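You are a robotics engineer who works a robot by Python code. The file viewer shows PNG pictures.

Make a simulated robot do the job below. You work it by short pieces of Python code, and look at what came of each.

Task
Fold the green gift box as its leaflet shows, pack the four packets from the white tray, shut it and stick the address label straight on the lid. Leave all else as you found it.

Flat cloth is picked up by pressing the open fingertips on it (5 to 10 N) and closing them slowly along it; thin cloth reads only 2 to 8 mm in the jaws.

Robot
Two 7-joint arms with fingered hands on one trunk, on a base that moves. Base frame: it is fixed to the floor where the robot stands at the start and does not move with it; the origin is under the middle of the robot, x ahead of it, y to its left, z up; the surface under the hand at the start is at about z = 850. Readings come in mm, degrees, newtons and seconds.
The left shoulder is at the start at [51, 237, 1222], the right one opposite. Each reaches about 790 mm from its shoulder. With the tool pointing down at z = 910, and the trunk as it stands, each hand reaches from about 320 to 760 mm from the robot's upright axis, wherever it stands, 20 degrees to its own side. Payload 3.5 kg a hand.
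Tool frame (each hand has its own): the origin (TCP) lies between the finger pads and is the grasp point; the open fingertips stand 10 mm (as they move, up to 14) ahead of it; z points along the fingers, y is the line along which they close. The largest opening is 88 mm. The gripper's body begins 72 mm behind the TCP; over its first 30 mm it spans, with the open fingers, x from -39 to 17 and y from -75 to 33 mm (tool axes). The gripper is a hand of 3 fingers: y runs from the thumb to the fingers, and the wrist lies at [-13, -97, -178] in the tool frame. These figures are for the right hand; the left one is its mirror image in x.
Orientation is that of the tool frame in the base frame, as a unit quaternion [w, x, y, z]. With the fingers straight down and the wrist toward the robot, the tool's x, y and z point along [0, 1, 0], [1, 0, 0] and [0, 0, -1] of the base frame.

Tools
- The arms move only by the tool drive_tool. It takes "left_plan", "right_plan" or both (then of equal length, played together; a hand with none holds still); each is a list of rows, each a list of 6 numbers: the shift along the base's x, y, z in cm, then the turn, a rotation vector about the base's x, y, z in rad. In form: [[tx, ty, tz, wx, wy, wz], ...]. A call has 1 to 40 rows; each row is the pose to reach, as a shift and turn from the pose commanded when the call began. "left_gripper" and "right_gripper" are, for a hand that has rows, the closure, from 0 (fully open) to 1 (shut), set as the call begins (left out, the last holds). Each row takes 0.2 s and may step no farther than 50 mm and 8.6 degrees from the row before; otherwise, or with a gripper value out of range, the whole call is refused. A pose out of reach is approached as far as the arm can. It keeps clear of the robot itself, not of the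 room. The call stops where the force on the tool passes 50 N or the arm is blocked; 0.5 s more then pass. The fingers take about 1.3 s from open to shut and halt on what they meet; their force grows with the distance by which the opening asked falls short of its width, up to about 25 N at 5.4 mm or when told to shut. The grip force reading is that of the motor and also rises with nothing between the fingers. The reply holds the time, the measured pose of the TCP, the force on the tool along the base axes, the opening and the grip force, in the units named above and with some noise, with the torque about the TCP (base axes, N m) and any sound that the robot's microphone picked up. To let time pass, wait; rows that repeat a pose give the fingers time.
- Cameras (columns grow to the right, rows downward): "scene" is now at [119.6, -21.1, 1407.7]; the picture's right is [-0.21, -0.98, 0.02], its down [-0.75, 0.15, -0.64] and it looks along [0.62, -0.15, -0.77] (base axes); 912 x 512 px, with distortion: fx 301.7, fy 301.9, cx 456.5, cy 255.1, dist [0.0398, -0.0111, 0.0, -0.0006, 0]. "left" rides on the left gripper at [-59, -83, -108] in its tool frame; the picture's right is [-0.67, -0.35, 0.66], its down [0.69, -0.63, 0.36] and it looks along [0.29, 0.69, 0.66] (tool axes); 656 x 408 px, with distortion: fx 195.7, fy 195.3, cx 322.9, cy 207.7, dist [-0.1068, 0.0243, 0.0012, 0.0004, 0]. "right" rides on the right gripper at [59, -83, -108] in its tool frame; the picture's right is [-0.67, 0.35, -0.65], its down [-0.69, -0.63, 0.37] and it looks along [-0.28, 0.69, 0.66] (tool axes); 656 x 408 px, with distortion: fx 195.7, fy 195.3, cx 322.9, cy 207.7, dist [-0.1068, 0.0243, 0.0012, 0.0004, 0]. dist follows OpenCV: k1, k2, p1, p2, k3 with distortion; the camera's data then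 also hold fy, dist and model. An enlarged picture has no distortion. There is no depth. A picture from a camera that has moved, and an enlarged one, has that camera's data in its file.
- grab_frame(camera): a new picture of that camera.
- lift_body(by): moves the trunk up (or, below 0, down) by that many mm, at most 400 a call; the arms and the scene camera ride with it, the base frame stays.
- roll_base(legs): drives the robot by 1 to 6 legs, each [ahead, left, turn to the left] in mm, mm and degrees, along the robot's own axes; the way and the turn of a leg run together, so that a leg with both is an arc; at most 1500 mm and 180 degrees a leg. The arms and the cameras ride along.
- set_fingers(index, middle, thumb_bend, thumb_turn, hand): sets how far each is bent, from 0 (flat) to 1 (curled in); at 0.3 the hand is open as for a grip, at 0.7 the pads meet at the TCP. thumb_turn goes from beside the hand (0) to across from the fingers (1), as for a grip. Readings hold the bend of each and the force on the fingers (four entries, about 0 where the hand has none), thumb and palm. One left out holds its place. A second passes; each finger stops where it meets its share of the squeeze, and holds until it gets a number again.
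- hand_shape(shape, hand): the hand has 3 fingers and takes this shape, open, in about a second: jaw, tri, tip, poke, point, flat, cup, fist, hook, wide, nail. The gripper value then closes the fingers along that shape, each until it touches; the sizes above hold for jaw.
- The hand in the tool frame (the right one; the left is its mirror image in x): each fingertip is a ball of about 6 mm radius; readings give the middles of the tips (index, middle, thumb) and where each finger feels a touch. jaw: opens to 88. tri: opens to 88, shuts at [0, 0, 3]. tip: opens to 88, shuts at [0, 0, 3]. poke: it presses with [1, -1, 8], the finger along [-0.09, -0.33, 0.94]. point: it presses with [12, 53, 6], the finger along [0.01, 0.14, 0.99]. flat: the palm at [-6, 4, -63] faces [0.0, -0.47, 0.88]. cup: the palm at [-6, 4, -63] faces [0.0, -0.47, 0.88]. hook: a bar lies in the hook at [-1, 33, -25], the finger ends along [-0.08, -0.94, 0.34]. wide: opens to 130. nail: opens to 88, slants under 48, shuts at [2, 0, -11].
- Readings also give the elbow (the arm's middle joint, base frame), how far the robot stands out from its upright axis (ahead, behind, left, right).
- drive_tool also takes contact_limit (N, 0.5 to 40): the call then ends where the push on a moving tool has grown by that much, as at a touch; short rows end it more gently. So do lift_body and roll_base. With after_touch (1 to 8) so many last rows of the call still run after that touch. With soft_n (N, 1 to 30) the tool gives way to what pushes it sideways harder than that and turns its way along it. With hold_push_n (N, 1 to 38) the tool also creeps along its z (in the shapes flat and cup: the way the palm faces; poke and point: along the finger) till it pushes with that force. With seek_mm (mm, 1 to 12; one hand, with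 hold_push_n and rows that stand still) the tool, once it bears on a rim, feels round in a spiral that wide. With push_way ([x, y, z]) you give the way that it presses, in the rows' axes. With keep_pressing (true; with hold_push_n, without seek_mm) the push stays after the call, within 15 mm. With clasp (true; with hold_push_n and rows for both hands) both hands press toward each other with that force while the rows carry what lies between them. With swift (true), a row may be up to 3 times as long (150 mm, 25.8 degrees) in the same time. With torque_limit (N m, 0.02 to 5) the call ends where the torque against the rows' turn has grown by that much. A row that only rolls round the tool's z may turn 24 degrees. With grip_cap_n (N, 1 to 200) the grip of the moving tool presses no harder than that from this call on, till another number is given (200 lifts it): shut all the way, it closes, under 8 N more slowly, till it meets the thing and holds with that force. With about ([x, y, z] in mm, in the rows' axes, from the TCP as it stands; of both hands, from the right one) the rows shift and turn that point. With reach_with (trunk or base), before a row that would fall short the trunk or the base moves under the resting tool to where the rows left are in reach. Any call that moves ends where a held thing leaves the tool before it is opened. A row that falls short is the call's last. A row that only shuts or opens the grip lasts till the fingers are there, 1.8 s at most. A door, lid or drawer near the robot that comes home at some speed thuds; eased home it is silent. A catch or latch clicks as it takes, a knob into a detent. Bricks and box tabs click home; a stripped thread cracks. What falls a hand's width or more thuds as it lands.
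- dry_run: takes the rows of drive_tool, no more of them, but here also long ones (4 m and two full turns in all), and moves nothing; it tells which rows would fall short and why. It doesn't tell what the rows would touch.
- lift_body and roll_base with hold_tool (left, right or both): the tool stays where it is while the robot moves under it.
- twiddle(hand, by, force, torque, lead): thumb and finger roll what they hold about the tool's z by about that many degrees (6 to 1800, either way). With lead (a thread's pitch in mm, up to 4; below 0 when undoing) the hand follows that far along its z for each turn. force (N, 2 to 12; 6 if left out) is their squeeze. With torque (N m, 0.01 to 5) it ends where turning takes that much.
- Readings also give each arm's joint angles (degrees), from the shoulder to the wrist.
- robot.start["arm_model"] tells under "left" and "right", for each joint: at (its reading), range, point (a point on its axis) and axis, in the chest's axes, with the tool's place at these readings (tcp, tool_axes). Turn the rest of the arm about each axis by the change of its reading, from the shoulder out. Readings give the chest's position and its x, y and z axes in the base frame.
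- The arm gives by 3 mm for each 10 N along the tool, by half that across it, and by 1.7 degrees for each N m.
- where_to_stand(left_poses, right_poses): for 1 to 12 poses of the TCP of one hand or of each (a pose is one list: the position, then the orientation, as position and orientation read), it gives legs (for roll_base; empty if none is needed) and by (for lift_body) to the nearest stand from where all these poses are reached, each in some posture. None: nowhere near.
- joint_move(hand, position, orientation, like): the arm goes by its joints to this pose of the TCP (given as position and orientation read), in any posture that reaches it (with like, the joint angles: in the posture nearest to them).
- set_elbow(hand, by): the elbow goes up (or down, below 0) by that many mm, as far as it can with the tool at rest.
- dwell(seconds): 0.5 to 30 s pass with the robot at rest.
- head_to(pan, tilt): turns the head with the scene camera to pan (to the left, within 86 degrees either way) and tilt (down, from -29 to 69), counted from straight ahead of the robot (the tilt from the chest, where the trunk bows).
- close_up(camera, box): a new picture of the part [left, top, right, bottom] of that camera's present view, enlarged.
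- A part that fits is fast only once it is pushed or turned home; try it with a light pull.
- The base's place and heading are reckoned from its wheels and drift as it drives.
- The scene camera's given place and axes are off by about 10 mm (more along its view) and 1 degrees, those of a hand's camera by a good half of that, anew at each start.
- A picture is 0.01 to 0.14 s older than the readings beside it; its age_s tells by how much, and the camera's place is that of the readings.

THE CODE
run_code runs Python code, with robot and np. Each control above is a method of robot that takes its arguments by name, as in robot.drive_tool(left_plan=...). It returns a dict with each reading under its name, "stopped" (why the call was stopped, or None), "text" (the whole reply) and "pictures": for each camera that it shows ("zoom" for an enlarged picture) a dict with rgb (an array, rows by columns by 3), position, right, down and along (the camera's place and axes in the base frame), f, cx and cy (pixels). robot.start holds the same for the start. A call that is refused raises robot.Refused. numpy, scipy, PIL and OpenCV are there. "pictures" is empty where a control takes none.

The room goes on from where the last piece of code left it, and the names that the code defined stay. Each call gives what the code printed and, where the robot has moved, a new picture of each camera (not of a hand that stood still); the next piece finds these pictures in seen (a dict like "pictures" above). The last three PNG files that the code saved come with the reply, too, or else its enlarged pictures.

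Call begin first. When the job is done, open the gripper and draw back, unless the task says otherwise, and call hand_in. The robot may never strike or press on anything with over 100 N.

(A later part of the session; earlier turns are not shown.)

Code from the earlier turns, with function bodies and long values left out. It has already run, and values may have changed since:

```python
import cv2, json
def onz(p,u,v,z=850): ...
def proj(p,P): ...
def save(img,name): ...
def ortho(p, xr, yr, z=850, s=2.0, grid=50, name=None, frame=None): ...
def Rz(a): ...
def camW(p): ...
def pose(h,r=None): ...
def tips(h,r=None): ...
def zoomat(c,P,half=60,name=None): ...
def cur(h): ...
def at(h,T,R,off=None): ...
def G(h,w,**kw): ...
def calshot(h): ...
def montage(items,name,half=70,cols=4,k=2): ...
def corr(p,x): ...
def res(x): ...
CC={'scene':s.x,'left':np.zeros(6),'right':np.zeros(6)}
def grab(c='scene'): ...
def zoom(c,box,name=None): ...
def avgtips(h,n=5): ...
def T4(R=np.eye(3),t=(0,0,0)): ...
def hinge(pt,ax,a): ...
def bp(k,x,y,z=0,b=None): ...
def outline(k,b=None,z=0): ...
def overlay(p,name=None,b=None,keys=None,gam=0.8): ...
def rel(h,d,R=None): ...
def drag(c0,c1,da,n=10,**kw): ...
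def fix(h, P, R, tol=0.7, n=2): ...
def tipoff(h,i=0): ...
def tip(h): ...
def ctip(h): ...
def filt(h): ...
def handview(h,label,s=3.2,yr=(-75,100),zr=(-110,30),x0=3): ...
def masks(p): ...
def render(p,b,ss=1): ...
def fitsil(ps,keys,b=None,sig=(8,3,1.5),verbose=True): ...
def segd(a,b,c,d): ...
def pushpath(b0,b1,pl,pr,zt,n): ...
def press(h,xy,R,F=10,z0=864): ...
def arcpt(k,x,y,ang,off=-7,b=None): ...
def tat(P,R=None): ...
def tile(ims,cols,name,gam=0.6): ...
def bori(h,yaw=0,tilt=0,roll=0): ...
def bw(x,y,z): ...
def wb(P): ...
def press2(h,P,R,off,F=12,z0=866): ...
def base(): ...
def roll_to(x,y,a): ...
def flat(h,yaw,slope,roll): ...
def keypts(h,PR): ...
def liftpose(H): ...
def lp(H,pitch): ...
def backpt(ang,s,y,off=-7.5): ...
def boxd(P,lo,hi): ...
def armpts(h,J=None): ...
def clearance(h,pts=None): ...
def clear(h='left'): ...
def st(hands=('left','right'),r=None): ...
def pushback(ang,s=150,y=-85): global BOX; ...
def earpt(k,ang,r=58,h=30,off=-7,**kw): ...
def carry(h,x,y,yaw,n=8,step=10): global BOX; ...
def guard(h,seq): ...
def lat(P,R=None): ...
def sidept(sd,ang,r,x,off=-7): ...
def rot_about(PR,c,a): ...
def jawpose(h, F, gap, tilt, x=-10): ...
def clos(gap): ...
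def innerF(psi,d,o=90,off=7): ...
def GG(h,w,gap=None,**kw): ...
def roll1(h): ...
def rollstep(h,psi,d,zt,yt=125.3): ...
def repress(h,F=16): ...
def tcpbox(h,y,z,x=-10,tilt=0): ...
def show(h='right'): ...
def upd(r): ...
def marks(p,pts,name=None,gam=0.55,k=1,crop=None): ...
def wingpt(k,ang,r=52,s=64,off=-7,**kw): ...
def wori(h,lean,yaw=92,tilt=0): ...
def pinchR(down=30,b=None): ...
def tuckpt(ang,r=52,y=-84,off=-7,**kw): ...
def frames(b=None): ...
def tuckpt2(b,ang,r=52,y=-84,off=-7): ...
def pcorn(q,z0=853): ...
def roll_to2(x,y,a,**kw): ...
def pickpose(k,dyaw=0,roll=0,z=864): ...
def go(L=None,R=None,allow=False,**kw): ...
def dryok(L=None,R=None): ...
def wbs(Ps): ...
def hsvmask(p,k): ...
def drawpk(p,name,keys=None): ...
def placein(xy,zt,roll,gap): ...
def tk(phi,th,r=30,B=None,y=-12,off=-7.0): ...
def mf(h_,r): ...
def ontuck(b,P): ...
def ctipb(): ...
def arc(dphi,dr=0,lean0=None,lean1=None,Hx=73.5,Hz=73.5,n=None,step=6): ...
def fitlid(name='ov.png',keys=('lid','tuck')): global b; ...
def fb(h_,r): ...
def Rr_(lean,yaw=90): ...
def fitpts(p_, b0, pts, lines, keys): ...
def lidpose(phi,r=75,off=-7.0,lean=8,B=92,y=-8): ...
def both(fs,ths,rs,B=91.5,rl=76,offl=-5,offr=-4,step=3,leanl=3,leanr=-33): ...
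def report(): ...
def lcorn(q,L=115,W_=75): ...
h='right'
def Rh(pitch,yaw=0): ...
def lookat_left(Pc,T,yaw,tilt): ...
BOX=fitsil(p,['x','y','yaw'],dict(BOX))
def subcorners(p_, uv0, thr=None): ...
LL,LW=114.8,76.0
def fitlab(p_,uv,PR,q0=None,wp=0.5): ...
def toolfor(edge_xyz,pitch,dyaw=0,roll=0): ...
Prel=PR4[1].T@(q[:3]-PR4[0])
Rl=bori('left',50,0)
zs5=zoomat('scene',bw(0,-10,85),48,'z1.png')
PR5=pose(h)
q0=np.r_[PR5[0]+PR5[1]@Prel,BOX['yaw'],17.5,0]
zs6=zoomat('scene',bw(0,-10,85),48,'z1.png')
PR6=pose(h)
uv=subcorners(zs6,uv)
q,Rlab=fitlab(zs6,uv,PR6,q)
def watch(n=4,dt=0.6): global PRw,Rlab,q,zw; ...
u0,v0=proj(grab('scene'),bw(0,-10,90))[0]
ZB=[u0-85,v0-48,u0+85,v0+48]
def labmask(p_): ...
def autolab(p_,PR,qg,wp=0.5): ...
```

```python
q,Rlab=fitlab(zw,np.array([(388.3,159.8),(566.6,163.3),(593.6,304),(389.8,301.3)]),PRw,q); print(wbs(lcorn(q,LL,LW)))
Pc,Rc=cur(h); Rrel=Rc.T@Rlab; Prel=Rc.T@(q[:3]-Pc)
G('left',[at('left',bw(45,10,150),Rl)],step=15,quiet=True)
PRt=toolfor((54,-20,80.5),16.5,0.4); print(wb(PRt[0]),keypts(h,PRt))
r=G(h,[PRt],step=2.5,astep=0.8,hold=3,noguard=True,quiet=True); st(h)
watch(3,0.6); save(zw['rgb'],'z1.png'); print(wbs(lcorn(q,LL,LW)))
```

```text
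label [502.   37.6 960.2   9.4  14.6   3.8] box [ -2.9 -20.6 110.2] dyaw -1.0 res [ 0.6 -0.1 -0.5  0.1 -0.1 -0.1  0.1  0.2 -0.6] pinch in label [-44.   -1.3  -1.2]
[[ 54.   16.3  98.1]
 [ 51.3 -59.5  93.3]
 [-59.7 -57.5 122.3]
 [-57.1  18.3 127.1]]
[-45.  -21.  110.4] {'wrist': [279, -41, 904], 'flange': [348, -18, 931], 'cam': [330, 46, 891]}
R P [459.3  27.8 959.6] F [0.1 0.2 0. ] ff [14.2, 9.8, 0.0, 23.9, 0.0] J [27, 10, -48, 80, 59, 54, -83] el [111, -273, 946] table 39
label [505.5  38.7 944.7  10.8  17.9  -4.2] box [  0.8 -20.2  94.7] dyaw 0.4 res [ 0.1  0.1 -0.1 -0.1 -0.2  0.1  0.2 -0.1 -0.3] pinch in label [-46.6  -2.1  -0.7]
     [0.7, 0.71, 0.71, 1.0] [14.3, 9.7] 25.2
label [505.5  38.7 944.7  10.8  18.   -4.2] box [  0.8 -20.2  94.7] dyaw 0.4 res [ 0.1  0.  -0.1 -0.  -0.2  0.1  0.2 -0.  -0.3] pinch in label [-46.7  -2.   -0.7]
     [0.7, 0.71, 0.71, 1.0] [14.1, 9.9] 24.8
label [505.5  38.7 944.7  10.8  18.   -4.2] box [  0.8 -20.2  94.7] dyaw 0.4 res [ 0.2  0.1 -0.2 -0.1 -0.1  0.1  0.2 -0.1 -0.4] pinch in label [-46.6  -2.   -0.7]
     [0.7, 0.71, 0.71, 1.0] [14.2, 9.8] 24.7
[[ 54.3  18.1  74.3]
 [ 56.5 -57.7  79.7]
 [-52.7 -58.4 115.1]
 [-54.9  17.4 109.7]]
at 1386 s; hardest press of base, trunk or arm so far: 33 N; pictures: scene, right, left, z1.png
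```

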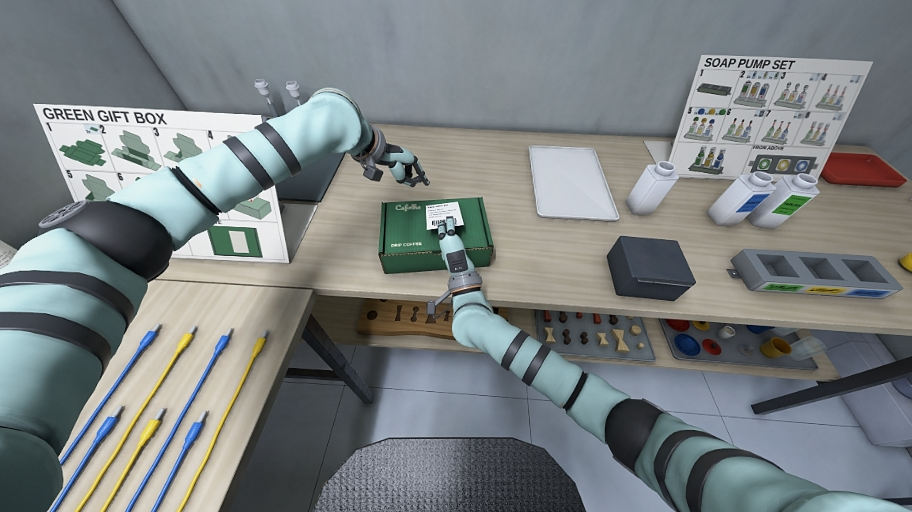

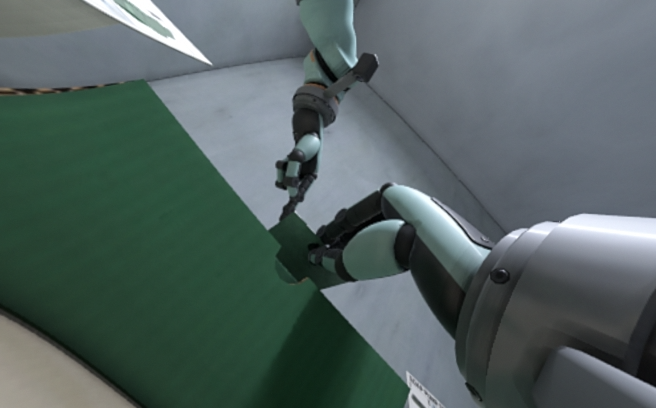

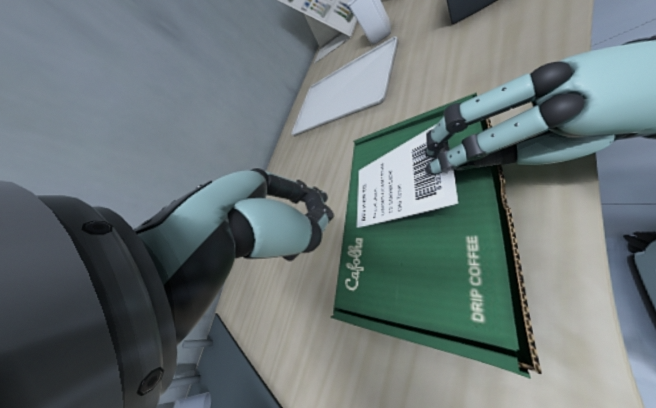

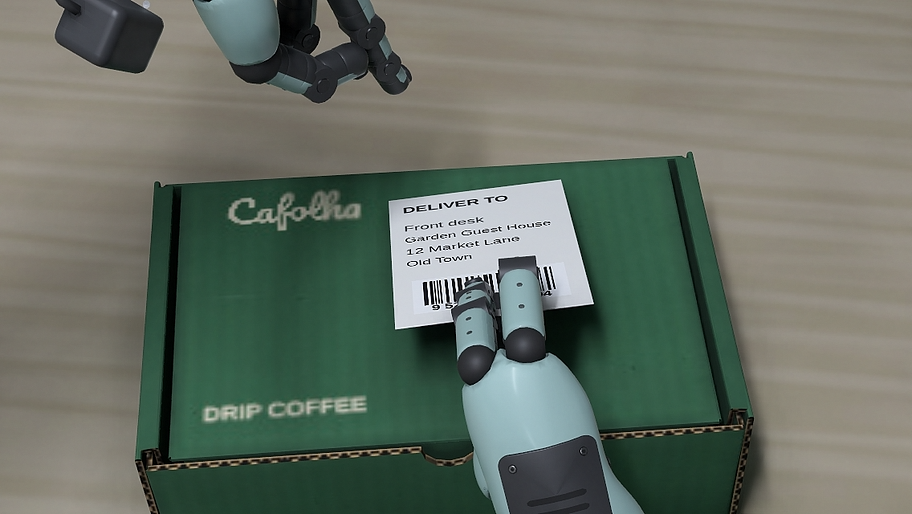

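```python
Pc,Rc=cur(h); Rrel=Rc.T@Rlab; Prel=Rc.T@(q[:3]-Pc)
PRt=toolfor((55,-20,73.0),16.8,0.4,-0.5); print(wb(PRt[0]),keypts(h,PRt))
r=G(h,[PRt],step=1.5,astep=0.7,hold=3,noguard=True,quiet=True); st(h)
watch(2,0.6); save(zw['rgb'],'z1.png'); print(wbs(lcorn(q,LL,LW)))
G('left',[at('left',bw(46,-20,110),Rl),at('left',bw(46,-20,94),Rl)],step=8,hold=2,quiet=True); st('left'); print(wb(tip('left')))
zoom('scene',ZB,'z2.png');
```

```text
[-46.1 -21.3 104.3] {'wrist': [277, -34, 892], 'flange': [347, -15, 921], 'cam': [330, 52, 885]}
R P [458.3  28.5 954.8] F [-0.  -0.3  0.1] ff [14.3, 9.3, 0.0, 23.8, 0.0] J [28, 8, -49, 76, 55, 59, -80] el [109, -265, 946] table 34
label [504.7  38.7 941.   10.8  16.4  -0.2] box [  0.  -20.1  91. ] dyaw 0.3 res [-0.1  0.1  0.1 -0.1 -0.2  0.1  0.2 -0.  -0.2] pinch in label [-46.4  -1.4  -0.3]
     [0.7, 0.71, 0.71, 1.0] [14.3, 9.3] 25.2
label [504.5  38.7 941.4  10.7  15.6  -1.7] box [ -0.2 -20.   91.4] dyaw 0.3 res [-0.1  0.1  0.1 -0.1 -0.1  0.1  0.1 -0.1 -0. ] pinch in label [-46.1  -1.5  -0.1]
     [0.7, 0.71, 0.71, 1.0] [15.6, 10.0] 25.1
[[ 54.6  18.2  74.8]
 [ 55.6 -57.7  77. ]
 [-54.9 -58.2 108. ]
 [-55.9  17.7 105.8]]
L P [518.   88.6 942.7] F [ 0.1  0.6 -0.5] ff [0.0, 0.1, 0.0, 0.0, 0.1] J [67, 34, -56, 70, 86, -63, 17] el [210, 322, 1131] leaflet 205
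[ 46.6 -21.1  92.6]
at 1392 s; hardest press of base, trunk or arm so far: 33 N; pictures: scene, right, left, z1.png, z2.png
```

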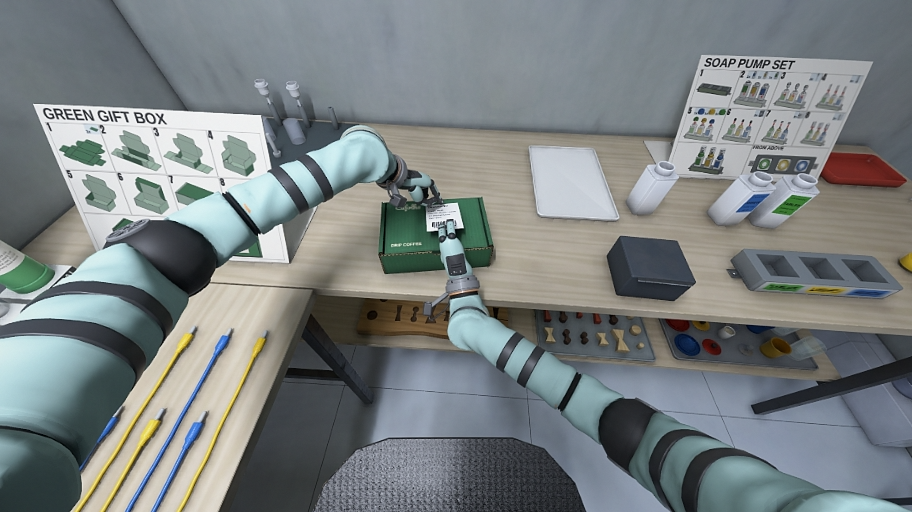

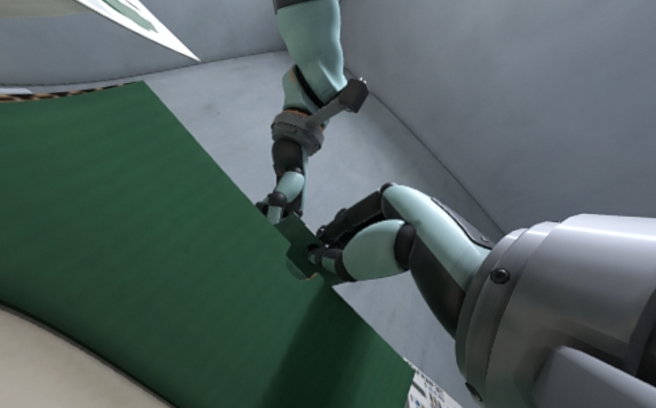

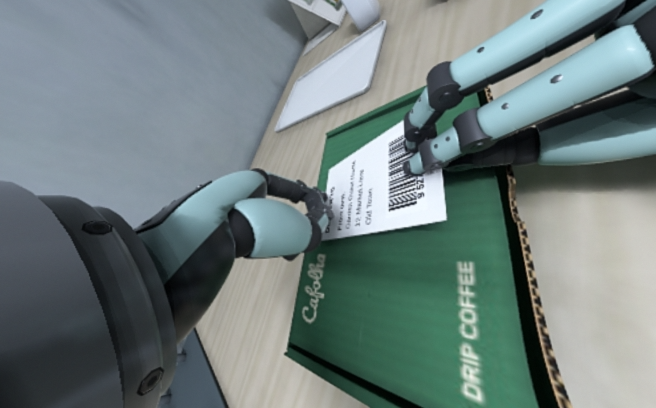

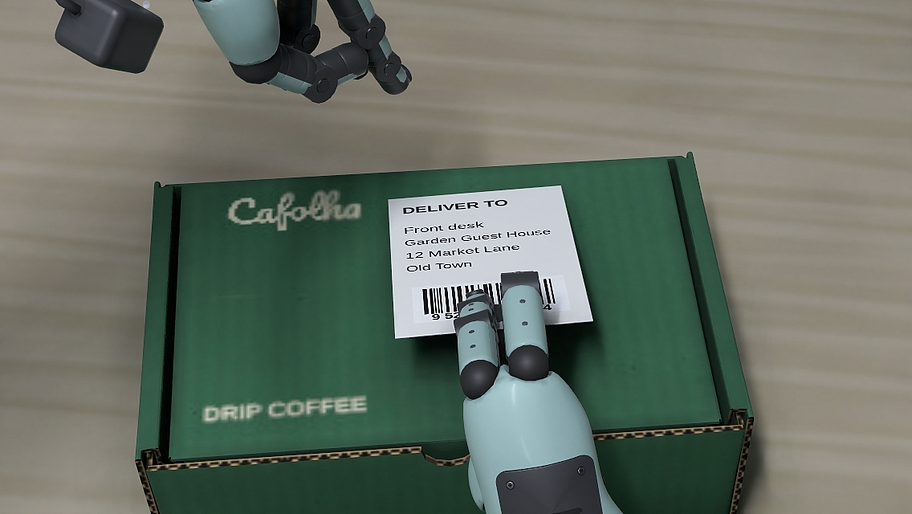

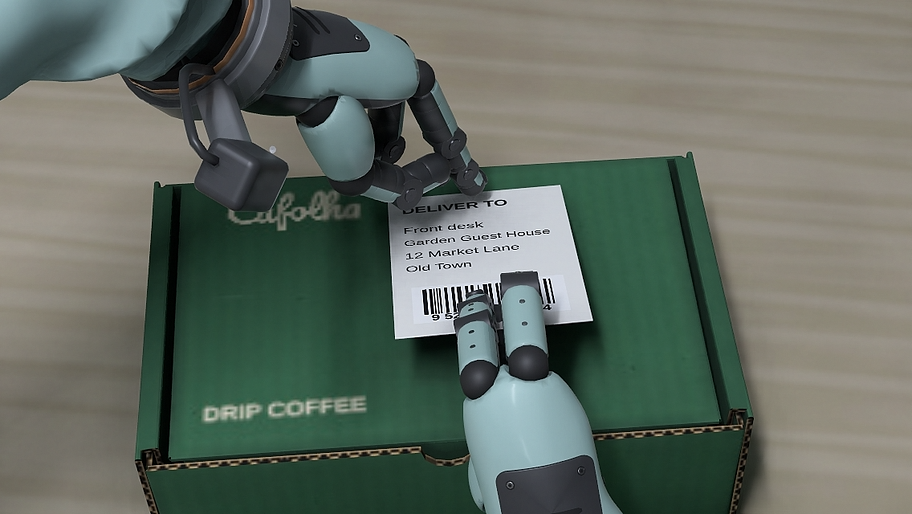

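```python
r=G('left',[at('left',bw(44,-20,85.5),Rl)],step=2.5,hold=2,quiet=True); st('left'); print(wb(tip('left')))
r=G('left',[cur('left')],hold=8,hold_push_n=2.5,keep_pressing=True,quiet=True); st(); print(wb(tip('left')),mf('left',r)); print(r['text'][:300])
zw=zoom('scene',ZB,'z1.png');
```

```text
L P [515.6  87.8 936.3] F [-0.1 -0.   0.3] ff [0.0, 0.1, 0.0, 0.0, 0.0] J [67, 34, -56, 70, 85, -62, 17] el [207, 318, 1125] leaflet 203
[ 44.1 -21.4  86.2]
L P [516.2  88.5 932.4] F [-0.3  0.1  1.5] ff [1.8, 0.0, 0.1, 0.0, 0.0] J [66, 33, -56, 69, 85, -62, 16] el [208, 318, 1125] leaflet 201
R P [458.3  28.3 954.8] F [ 0.3 -0.1 -0.1] ff [15.3, 9.2, 0.0, 24.8, 0.1] J [28, 8, -49, 76, 55, 59, -80] el [109, -265, 946] table 34
[ 44.7 -20.8  82.4] [-0.3  0.1  1.5]
time_s: 1395.4
left_position: [714.1, 203.5, 932.4]
left_orientation: [0.0, 0.952, 0.305, 0.001]
left_force: [0.0, 0.1, 2.5]
left_mean force: [-0.21, 0.2, 1.49]
left_still pressing with: 2.5
left_ft_torque: [-0.12, -0.05, -0.01]
left_grip_width: 0.0
left_grasp_force: 0.1
left_shape: point
left_bend:
at 1395 s; hardest press of base, trunk or arm so far: 33 N; pictures: scene, left, z1.png
```

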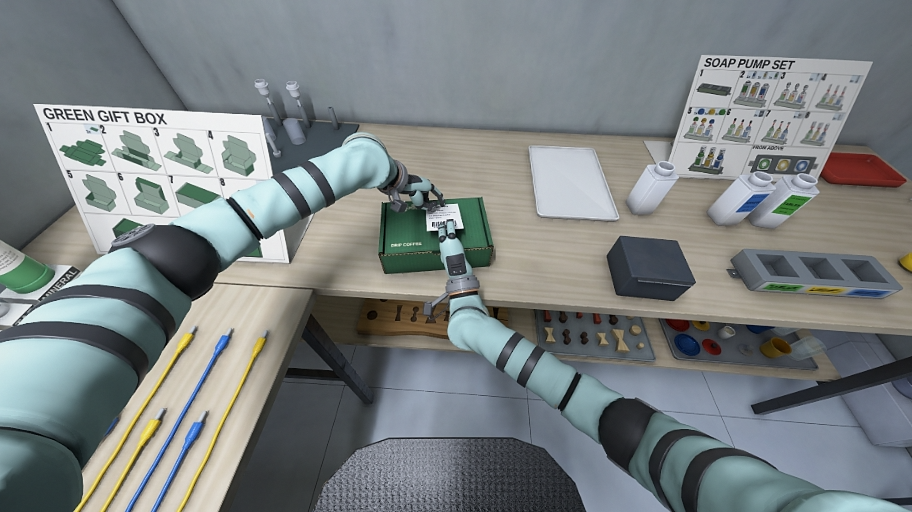

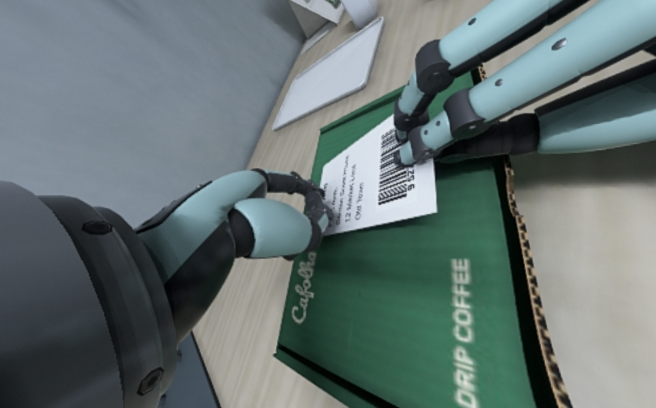

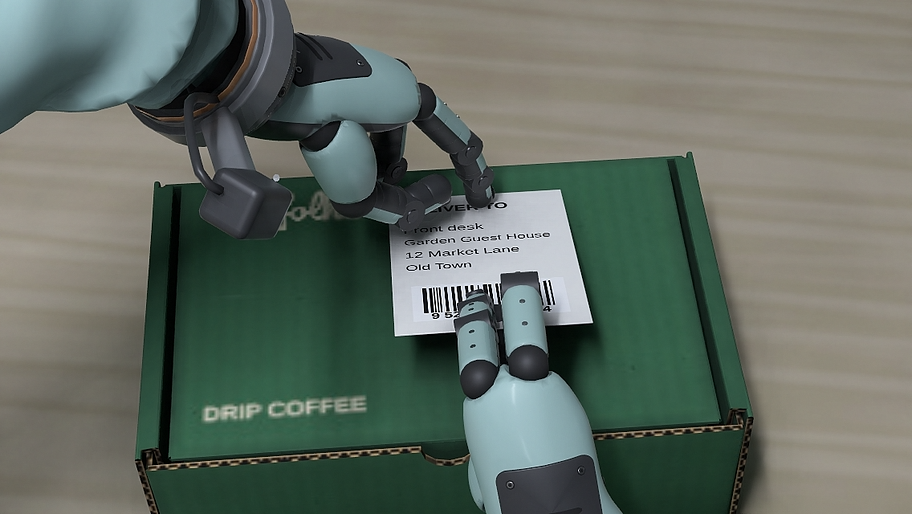

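```python
Pc,Rc=cur(h)
r=GG(h,[(Pc+[0,0,1.0],Rc)],gap=20,hold=5,noguard=True,quiet=True); st(); print(r['right_fingertips'],wbs(tips(h)),r.get('left_still pressing with'))
zw=zoom('scene',ZB,'z1.png')
ux=Rz(BOX['yaw'])@np.array([1.,0,0])
r=G(h,[(Pc+[0,0,0]-ux*8,Rc)],step=1.5,hold=2,noguard=True,quiet=True); st(); print(r.get('left_still pressing with'))
zw=zoom('scene',ZB,'z2.png');
```

```text
L P [516.3  88.5 932. ] F [0.4 0.3 1.8] ff [1.4, 0.0, 0.0, 0.0, 0.0] J [66, 33, -56, 69, 85, -62, 16] el [208, 318, 1125] leaflet 201
R P [459.8  28.2 954.9] F [-0.2 -0.1  0.1] ff [0.0, 0.0, 0.0, 0.1, 0.0] J [28, 8, -49, 76, 56, 59, -80] el [109, -263, 948] table 34
[[4.7, 10.4, 2.8], [-10.2, 9.9, 3.7], [-0.2, -10.8, 3.4]] [[-41.8 -16.3 114.1]
 [-40.3 -31.1 115.1]
 [-44.6 -23.6  93.8]] 2.5
L P [516.   88.3 932.2] F [0.5 0.4 2.2] ff [2.3, 0.0, 0.1, 0.0, 0.0] J [66, 33, -56, 69, 85, -62, 16] el [209, 316, 1124] ltable 201
R P [452.1  26.  953.8] F [-0.   0.2 -0.3] ff [0.1, 0.1, 0.1, 0.2, 0.1] J [26, 8, -49, 78, 55, 59, -80] el [102, -268, 945] table 40
2.5
at 1399 s; hardest press of base, trunk or arm so far: 33 N; pictures: scene, right, z1.png, z2.png
```

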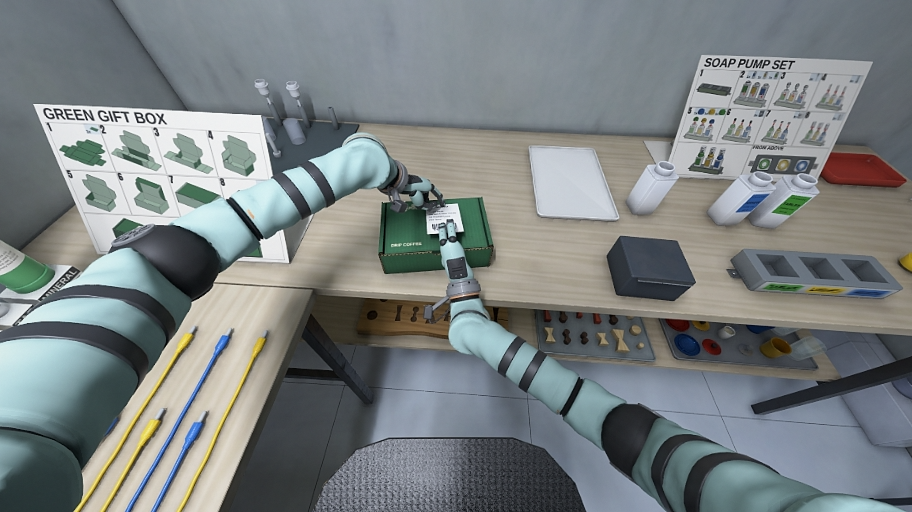

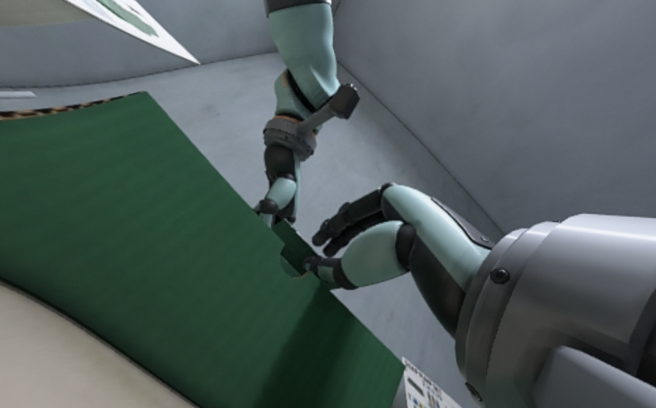

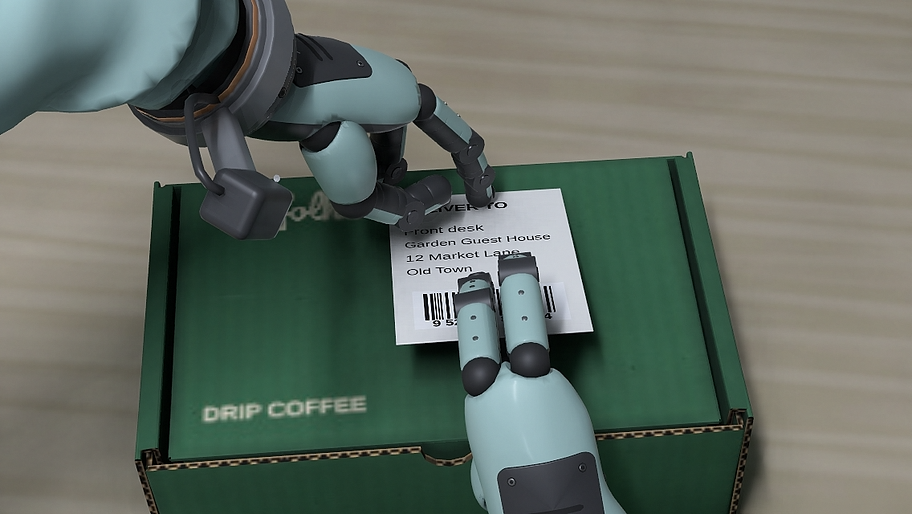

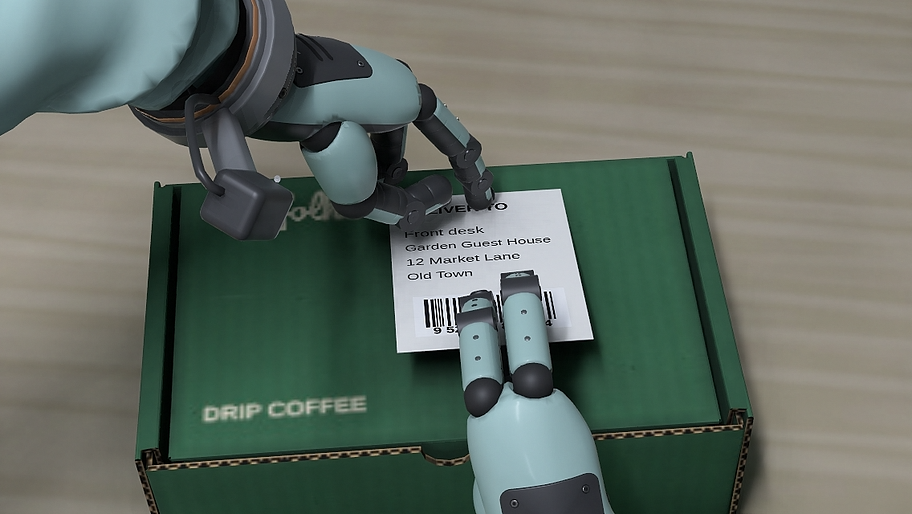

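```python
r=G(h,[(Pc+[0,0,-2]-ux*15,Rc),(Pc+[0,0,-4]-ux*22,Rc),(Pc+[0,0,-4]-ux*30,Rc)],step=1.5,hold=2,noguard=True,quiet=True); st(); print(r.get('left_still pressing with'),[l for l in r['text'].split('\n') if 'sound' in l or 'hear' in l])
r=G(h,[(Pc+[0,0,15]-ux*65,Rc)],step=8,hold=2,noguard=True,quiet=True); st()
zw=zoom('scene',ZB,'z1.png'); zoomat('left',bw(0,-20,75),120,'z2.png');
```

```text
L P [517.1  87.1 929.4] F [-0.7  0.9  2.4] ff [2.5, 0.0, 0.0, 0.1, 0.0] J [66, 33, -56, 69, 85, -61, 16] el [209, 318, 1122] ltable 199
R P [428.8  24.7 950.6] F [ 0.1 -0.6 -0.4] ff [0.0, 0.0, 0.1, 0.0, 0.0] J [23, 9, -50, 82, 54, 59, -82] el [87, -273, 935] table 59
2.5 []
L P [517.   87.3 929.3] F [-0.4  0.1  2. ] ff [1.6, 0.0, 0.1, 0.0, 0.0] J [66, 33, -56, 69, 85, -61, 15] el [209, 316, 1122] ltable 199
R P [394.7  17.2 967.3] F [ 0.2  0.3 -0.1] ff [0.0, 0.1, 0.0, 0.1, 0.1] J [17, 11, -51, 92, 56, 57, -88] el [60, -291, 928] table 98
at 1405 s; hardest press of base, trunk or arm so far: 33 N; pictures: scene, right, left, z1.png, z2.png
```

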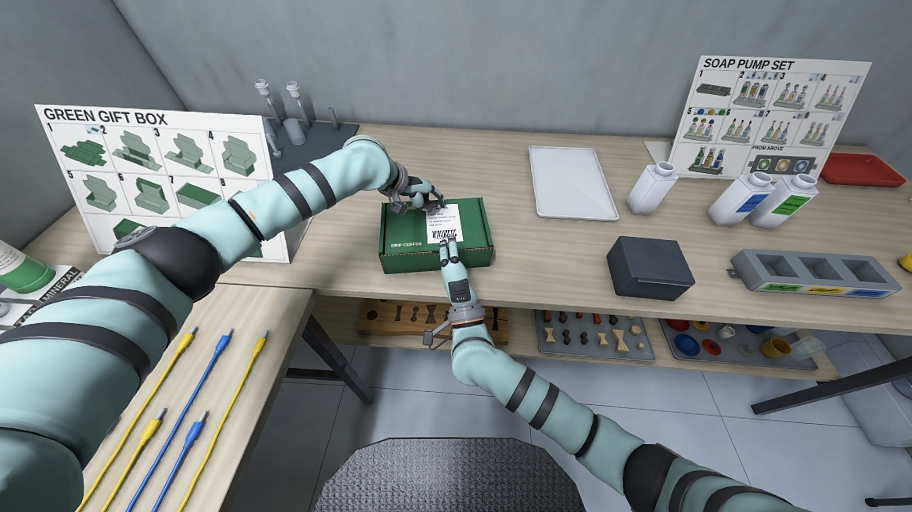

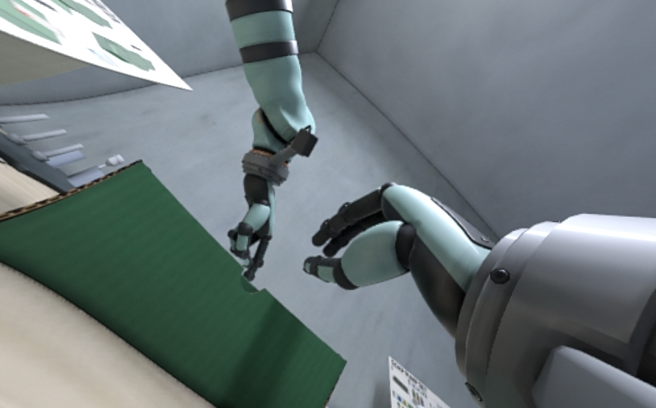

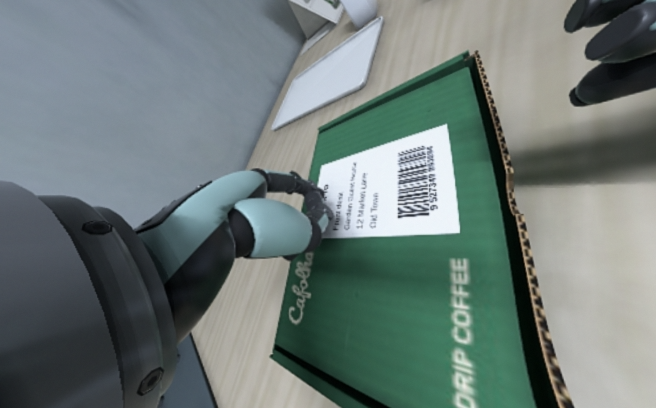

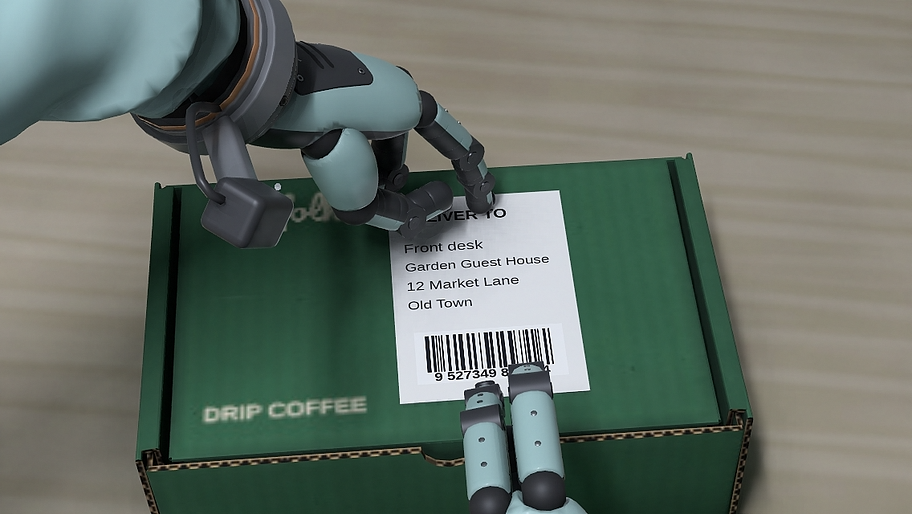

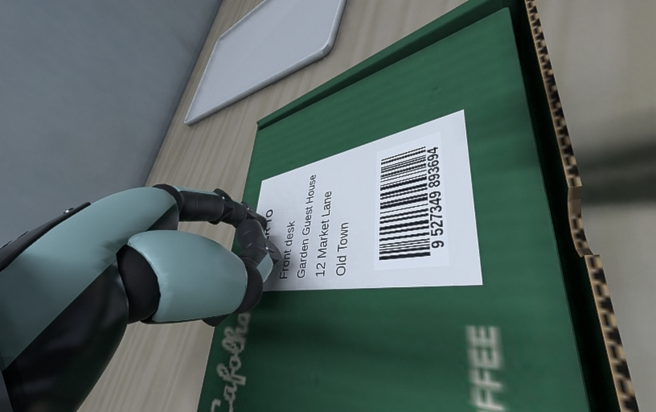

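```python
w=[(np.array([370,-150,1000.]),Rh(12,5)),(np.array([350,-300,1040.]),Rh(25,0))]
dryok(R=w); G(h,w,quiet=True); st()
zw=zoom('scene',ZB,'z1.png')
def measure(z_,box4,lab4):
    oc=np.array([onz(z_,u,v,925) for u,v in box4]); lc=np.array([onz(z_,u,v,924.5) for u,v in lab4])
    def ang(c): 
        d1=c[0]-c[1]+c[3]-c[2]; d2=c[0]-c[3]+c[1]-c[2]; return np.degrees(np.arctan2(d1[1],d1[0]))-90,np.degrees(np.arctan2(d2[1],d2[0]))
    ab,al=ang(oc),ang(lc); print('box',np.round(ab,2),'label',np.round(al,2),'offset',np.round(Rz(-ab[0])@(lc.mean(0)-oc.mean(0)),1),'size',np.round([np.linalg.norm(lc[0]-lc[3]),np.linalg.norm(lc[0]-lc[1])],1))
measure(zw,[(155,183),(692,154),(752,418),(136,461)],[(389,200),(559,190),(590,390),(400,404)])
```

```text
L P [516.8  86.5 929.4] F [-0.9  0.1  1.4] ff [2.0, 0.0, 0.0, 0.1, 0.0] J [66, 33, -56, 68, 85, -61, 15] el [209, 316, 1122] ltable 200
R P [ 350.3 -300.7 1040.9] F [ 0.7 -0.5 -0.2] ff [0.0, 0.0, 0.1, 0.1, 0.1] J [-14, 54, -18, 138, 102, 56, -98] el [-62, -513, 1034] table 218
box [10.8 10.6] label [11.1 10.6] offset [  0.9 -19.8  -0.5] size [117.8  75.2]
at 1408 s; hardest press of base, trunk or arm so far: 33 N; pictures: scene, right, left, z1.png
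```

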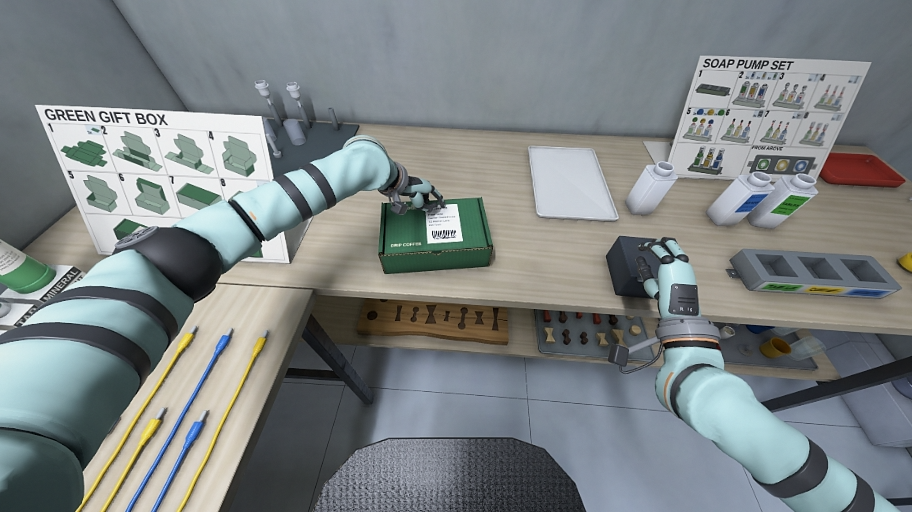

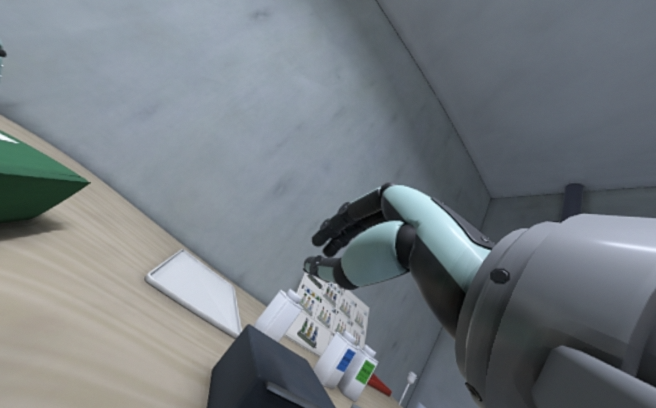

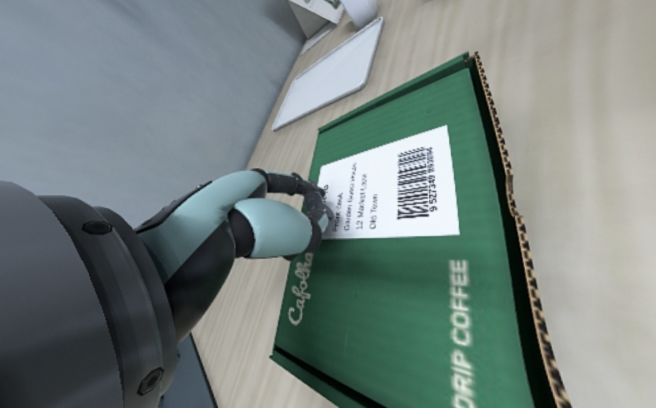

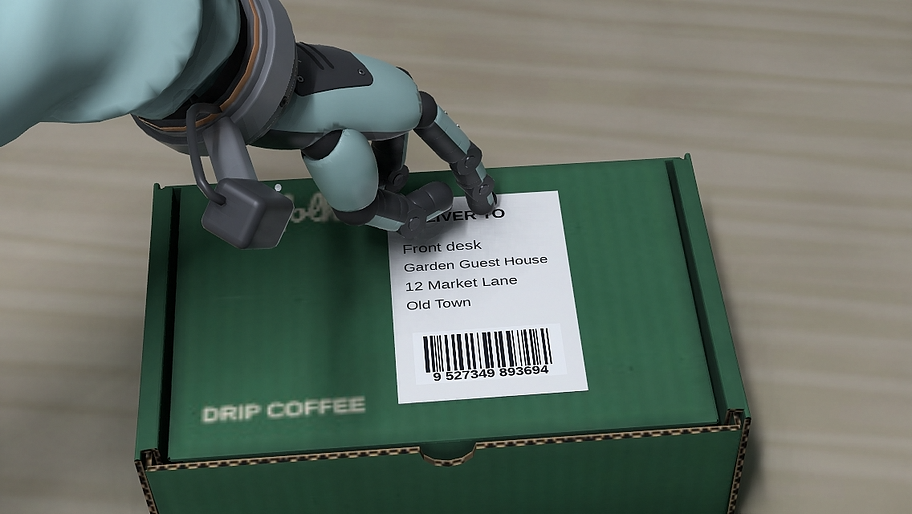

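```python
def presslab(x,y,F=9,first=False):
    if not first:
        G('left',[at('left',bw(x,y,92),Rl)],step=15,quiet=True)
        G('left',[at('left',bw(x,y,80.5),Rl)],step=3,hold=1,quiet=True)
    for i in range(9):
        r=G('left',[cur('left')],hold=2,quiet=True); f=mf('left',r)[2]
        if f>F*0.88: break
        G('left',[rel('left',(0,0,-min(1.8,max(0.5,(F-f)/4))))],quiet=True)
    r=G('left',[cur('left')],hold=5,quiet=True)
    print((x,y),np.round(mf('left',r),1),np.round(wb(tip('left')),1),[l for l in r['text'].split('\n') if 'sound' in l or 'hear' in l])
    P,R=cur('left'); G('left',[(P+[0,0,15],R)],step=4,quiet=True)
presslab(44,-20,first=True)
presslab(-3,-20); presslab(-48,-20)
zw=zoom('scene',ZB,'z1.png')
```

```text
(44, -20) [-1.   0.9  7.6] [ 43.  -23.   78.8] []
(-3, -20) [0.1 0.1 8.9] [ -2.9 -19.3  78.4] []
(-48, -20) [-0.2  0.   9. ] [-48.1 -21.2  76.5] []
at 1447 s; hardest press of base, trunk or arm so far: 33 N; pictures: scene, left, z1.png
```

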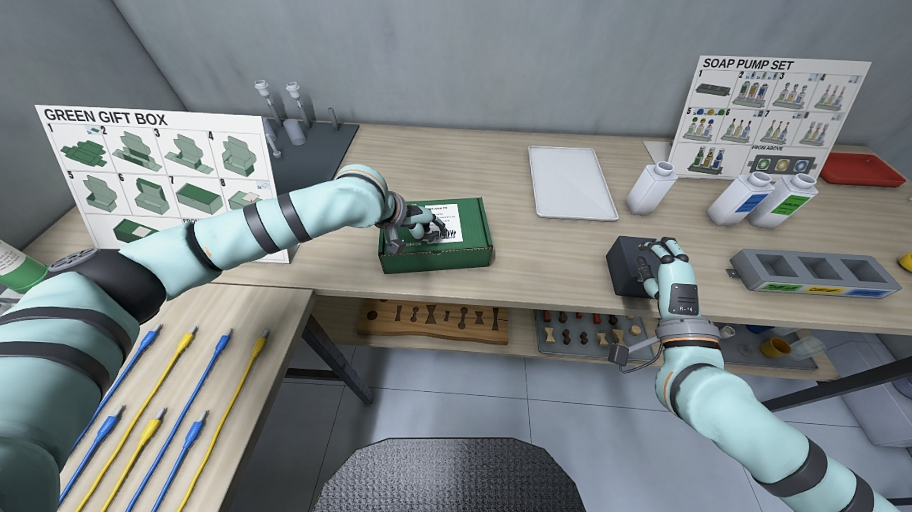

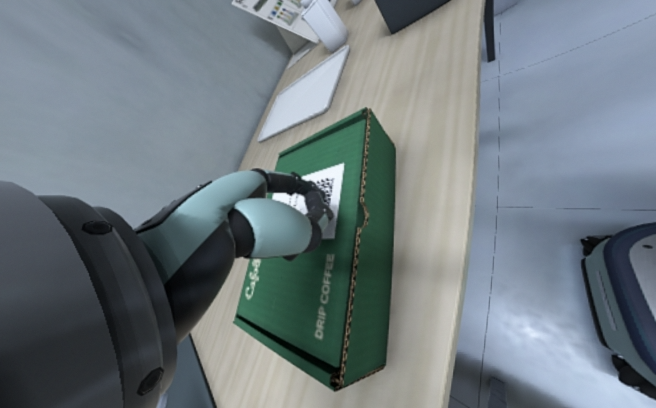

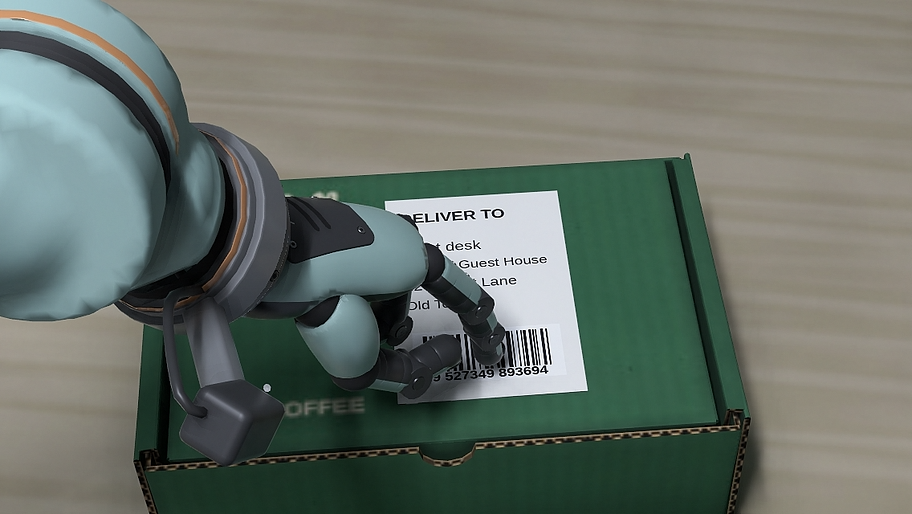

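```python
for x,y in ((-49,7),(-49,-47),(43,-47),(43,7)): presslab(x,y,10)
G('left',[at('left',bw(20,-20,92),Rl)],step=15,quiet=True); G('left',[at('left',bw(20,-20,79.5),Rl)],step=3,quiet=True)
for i in range(5):
    r=G('left',[cur('left')],hold=2,quiet=True); f=mf('left',r)[2]
    if f>4.5: break
    G('left',[rel('left',(0,0,-0.7))],quiet=True)
z0=zoom('scene',ZB)
uy=Rz(BOX['yaw'])@np.array([0,1.,0])
r=G('left',[rel('left',uy*6)],step=1.5,hold=2,quiet=True); print(np.round(mf('left',r),1),wb(tip('left')))
P,R=cur('left'); G('left',[(P+[0,0,15],R)],step=4,quiet=True)
G('left',[at('left',bw(0,120,220),Rl)],step=20,quiet=True)
zw=zoom('scene',ZB,'z1.png');
```

```text
(-49, 7) [0.1 1.7 9.2] [-49.8   6.1  76.1] []
(-49, -47) [-0.   0.4  9.8] [-49.1 -47.5  76.7] []
(43, -47) [-2.5  0.3  8.6] [ 42.5 -47.7  79.1] []
(43, 7) [1.6 1.6 9.9] [44.4  6.  79.4] []
[ 0.8 -1.9  5.1] [ 20.1 -14.3  79.8]
at 1523 s; hardest press of base, trunk or arm so far: 33 N; pictures: scene, left, z1.png
```

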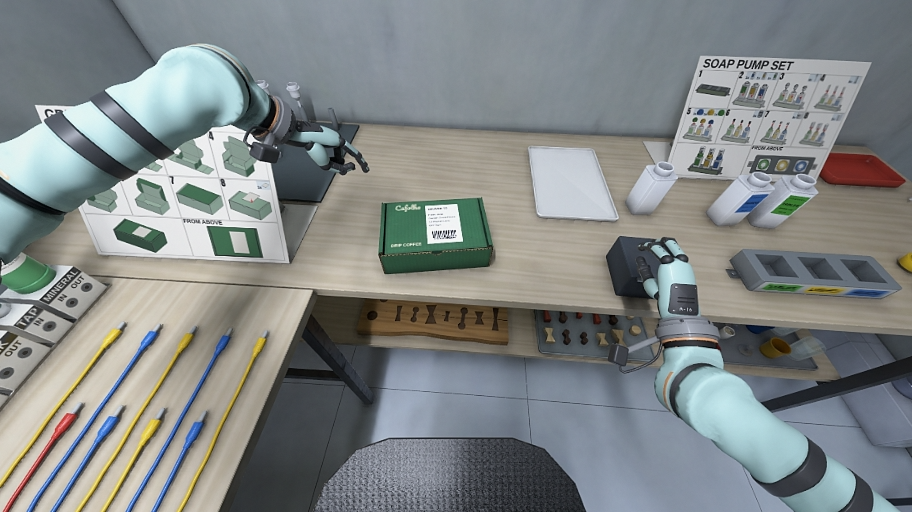

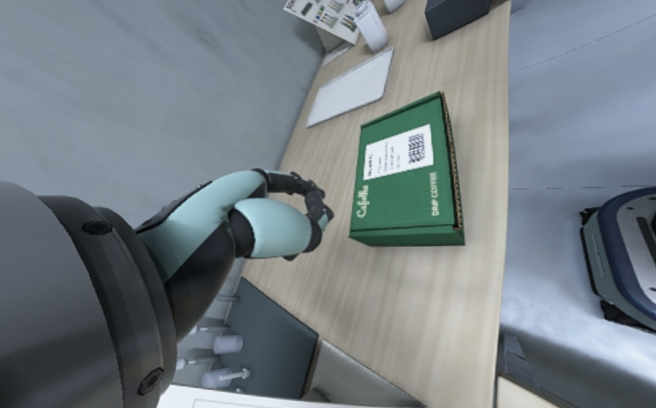

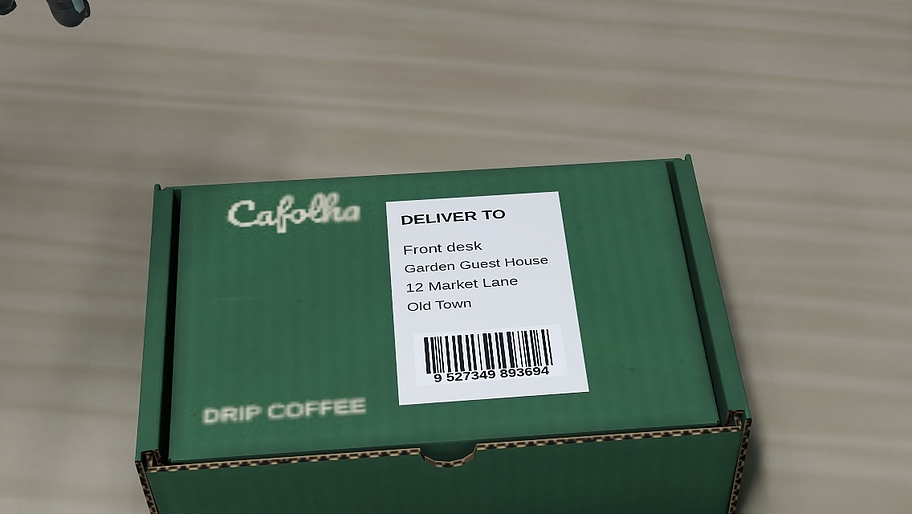

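```python
zq=zoomat('scene',bw(-10,0,45),52,'z1.png')
zl=zoomat('left',bw(0,0,50),95,'z2.png')
s0=robot.start['pictures']['scene']; p0=corr(camW(s0),CC['scene']); p1=grab('scene')
a=ortho(p0,(330,1000),(-1050,700),z=850,s=0.55,grid=0); c=ortho(p1,(330,1000),(-1050,700),z=850,s=0.55,grid=0)
save(np.vstack([a,c]),'cmp.png')
```

```text
at 1523 s; hardest press of base, trunk or arm so far: 33 N; pictures: z1.png, z2.png, cmp.png
```

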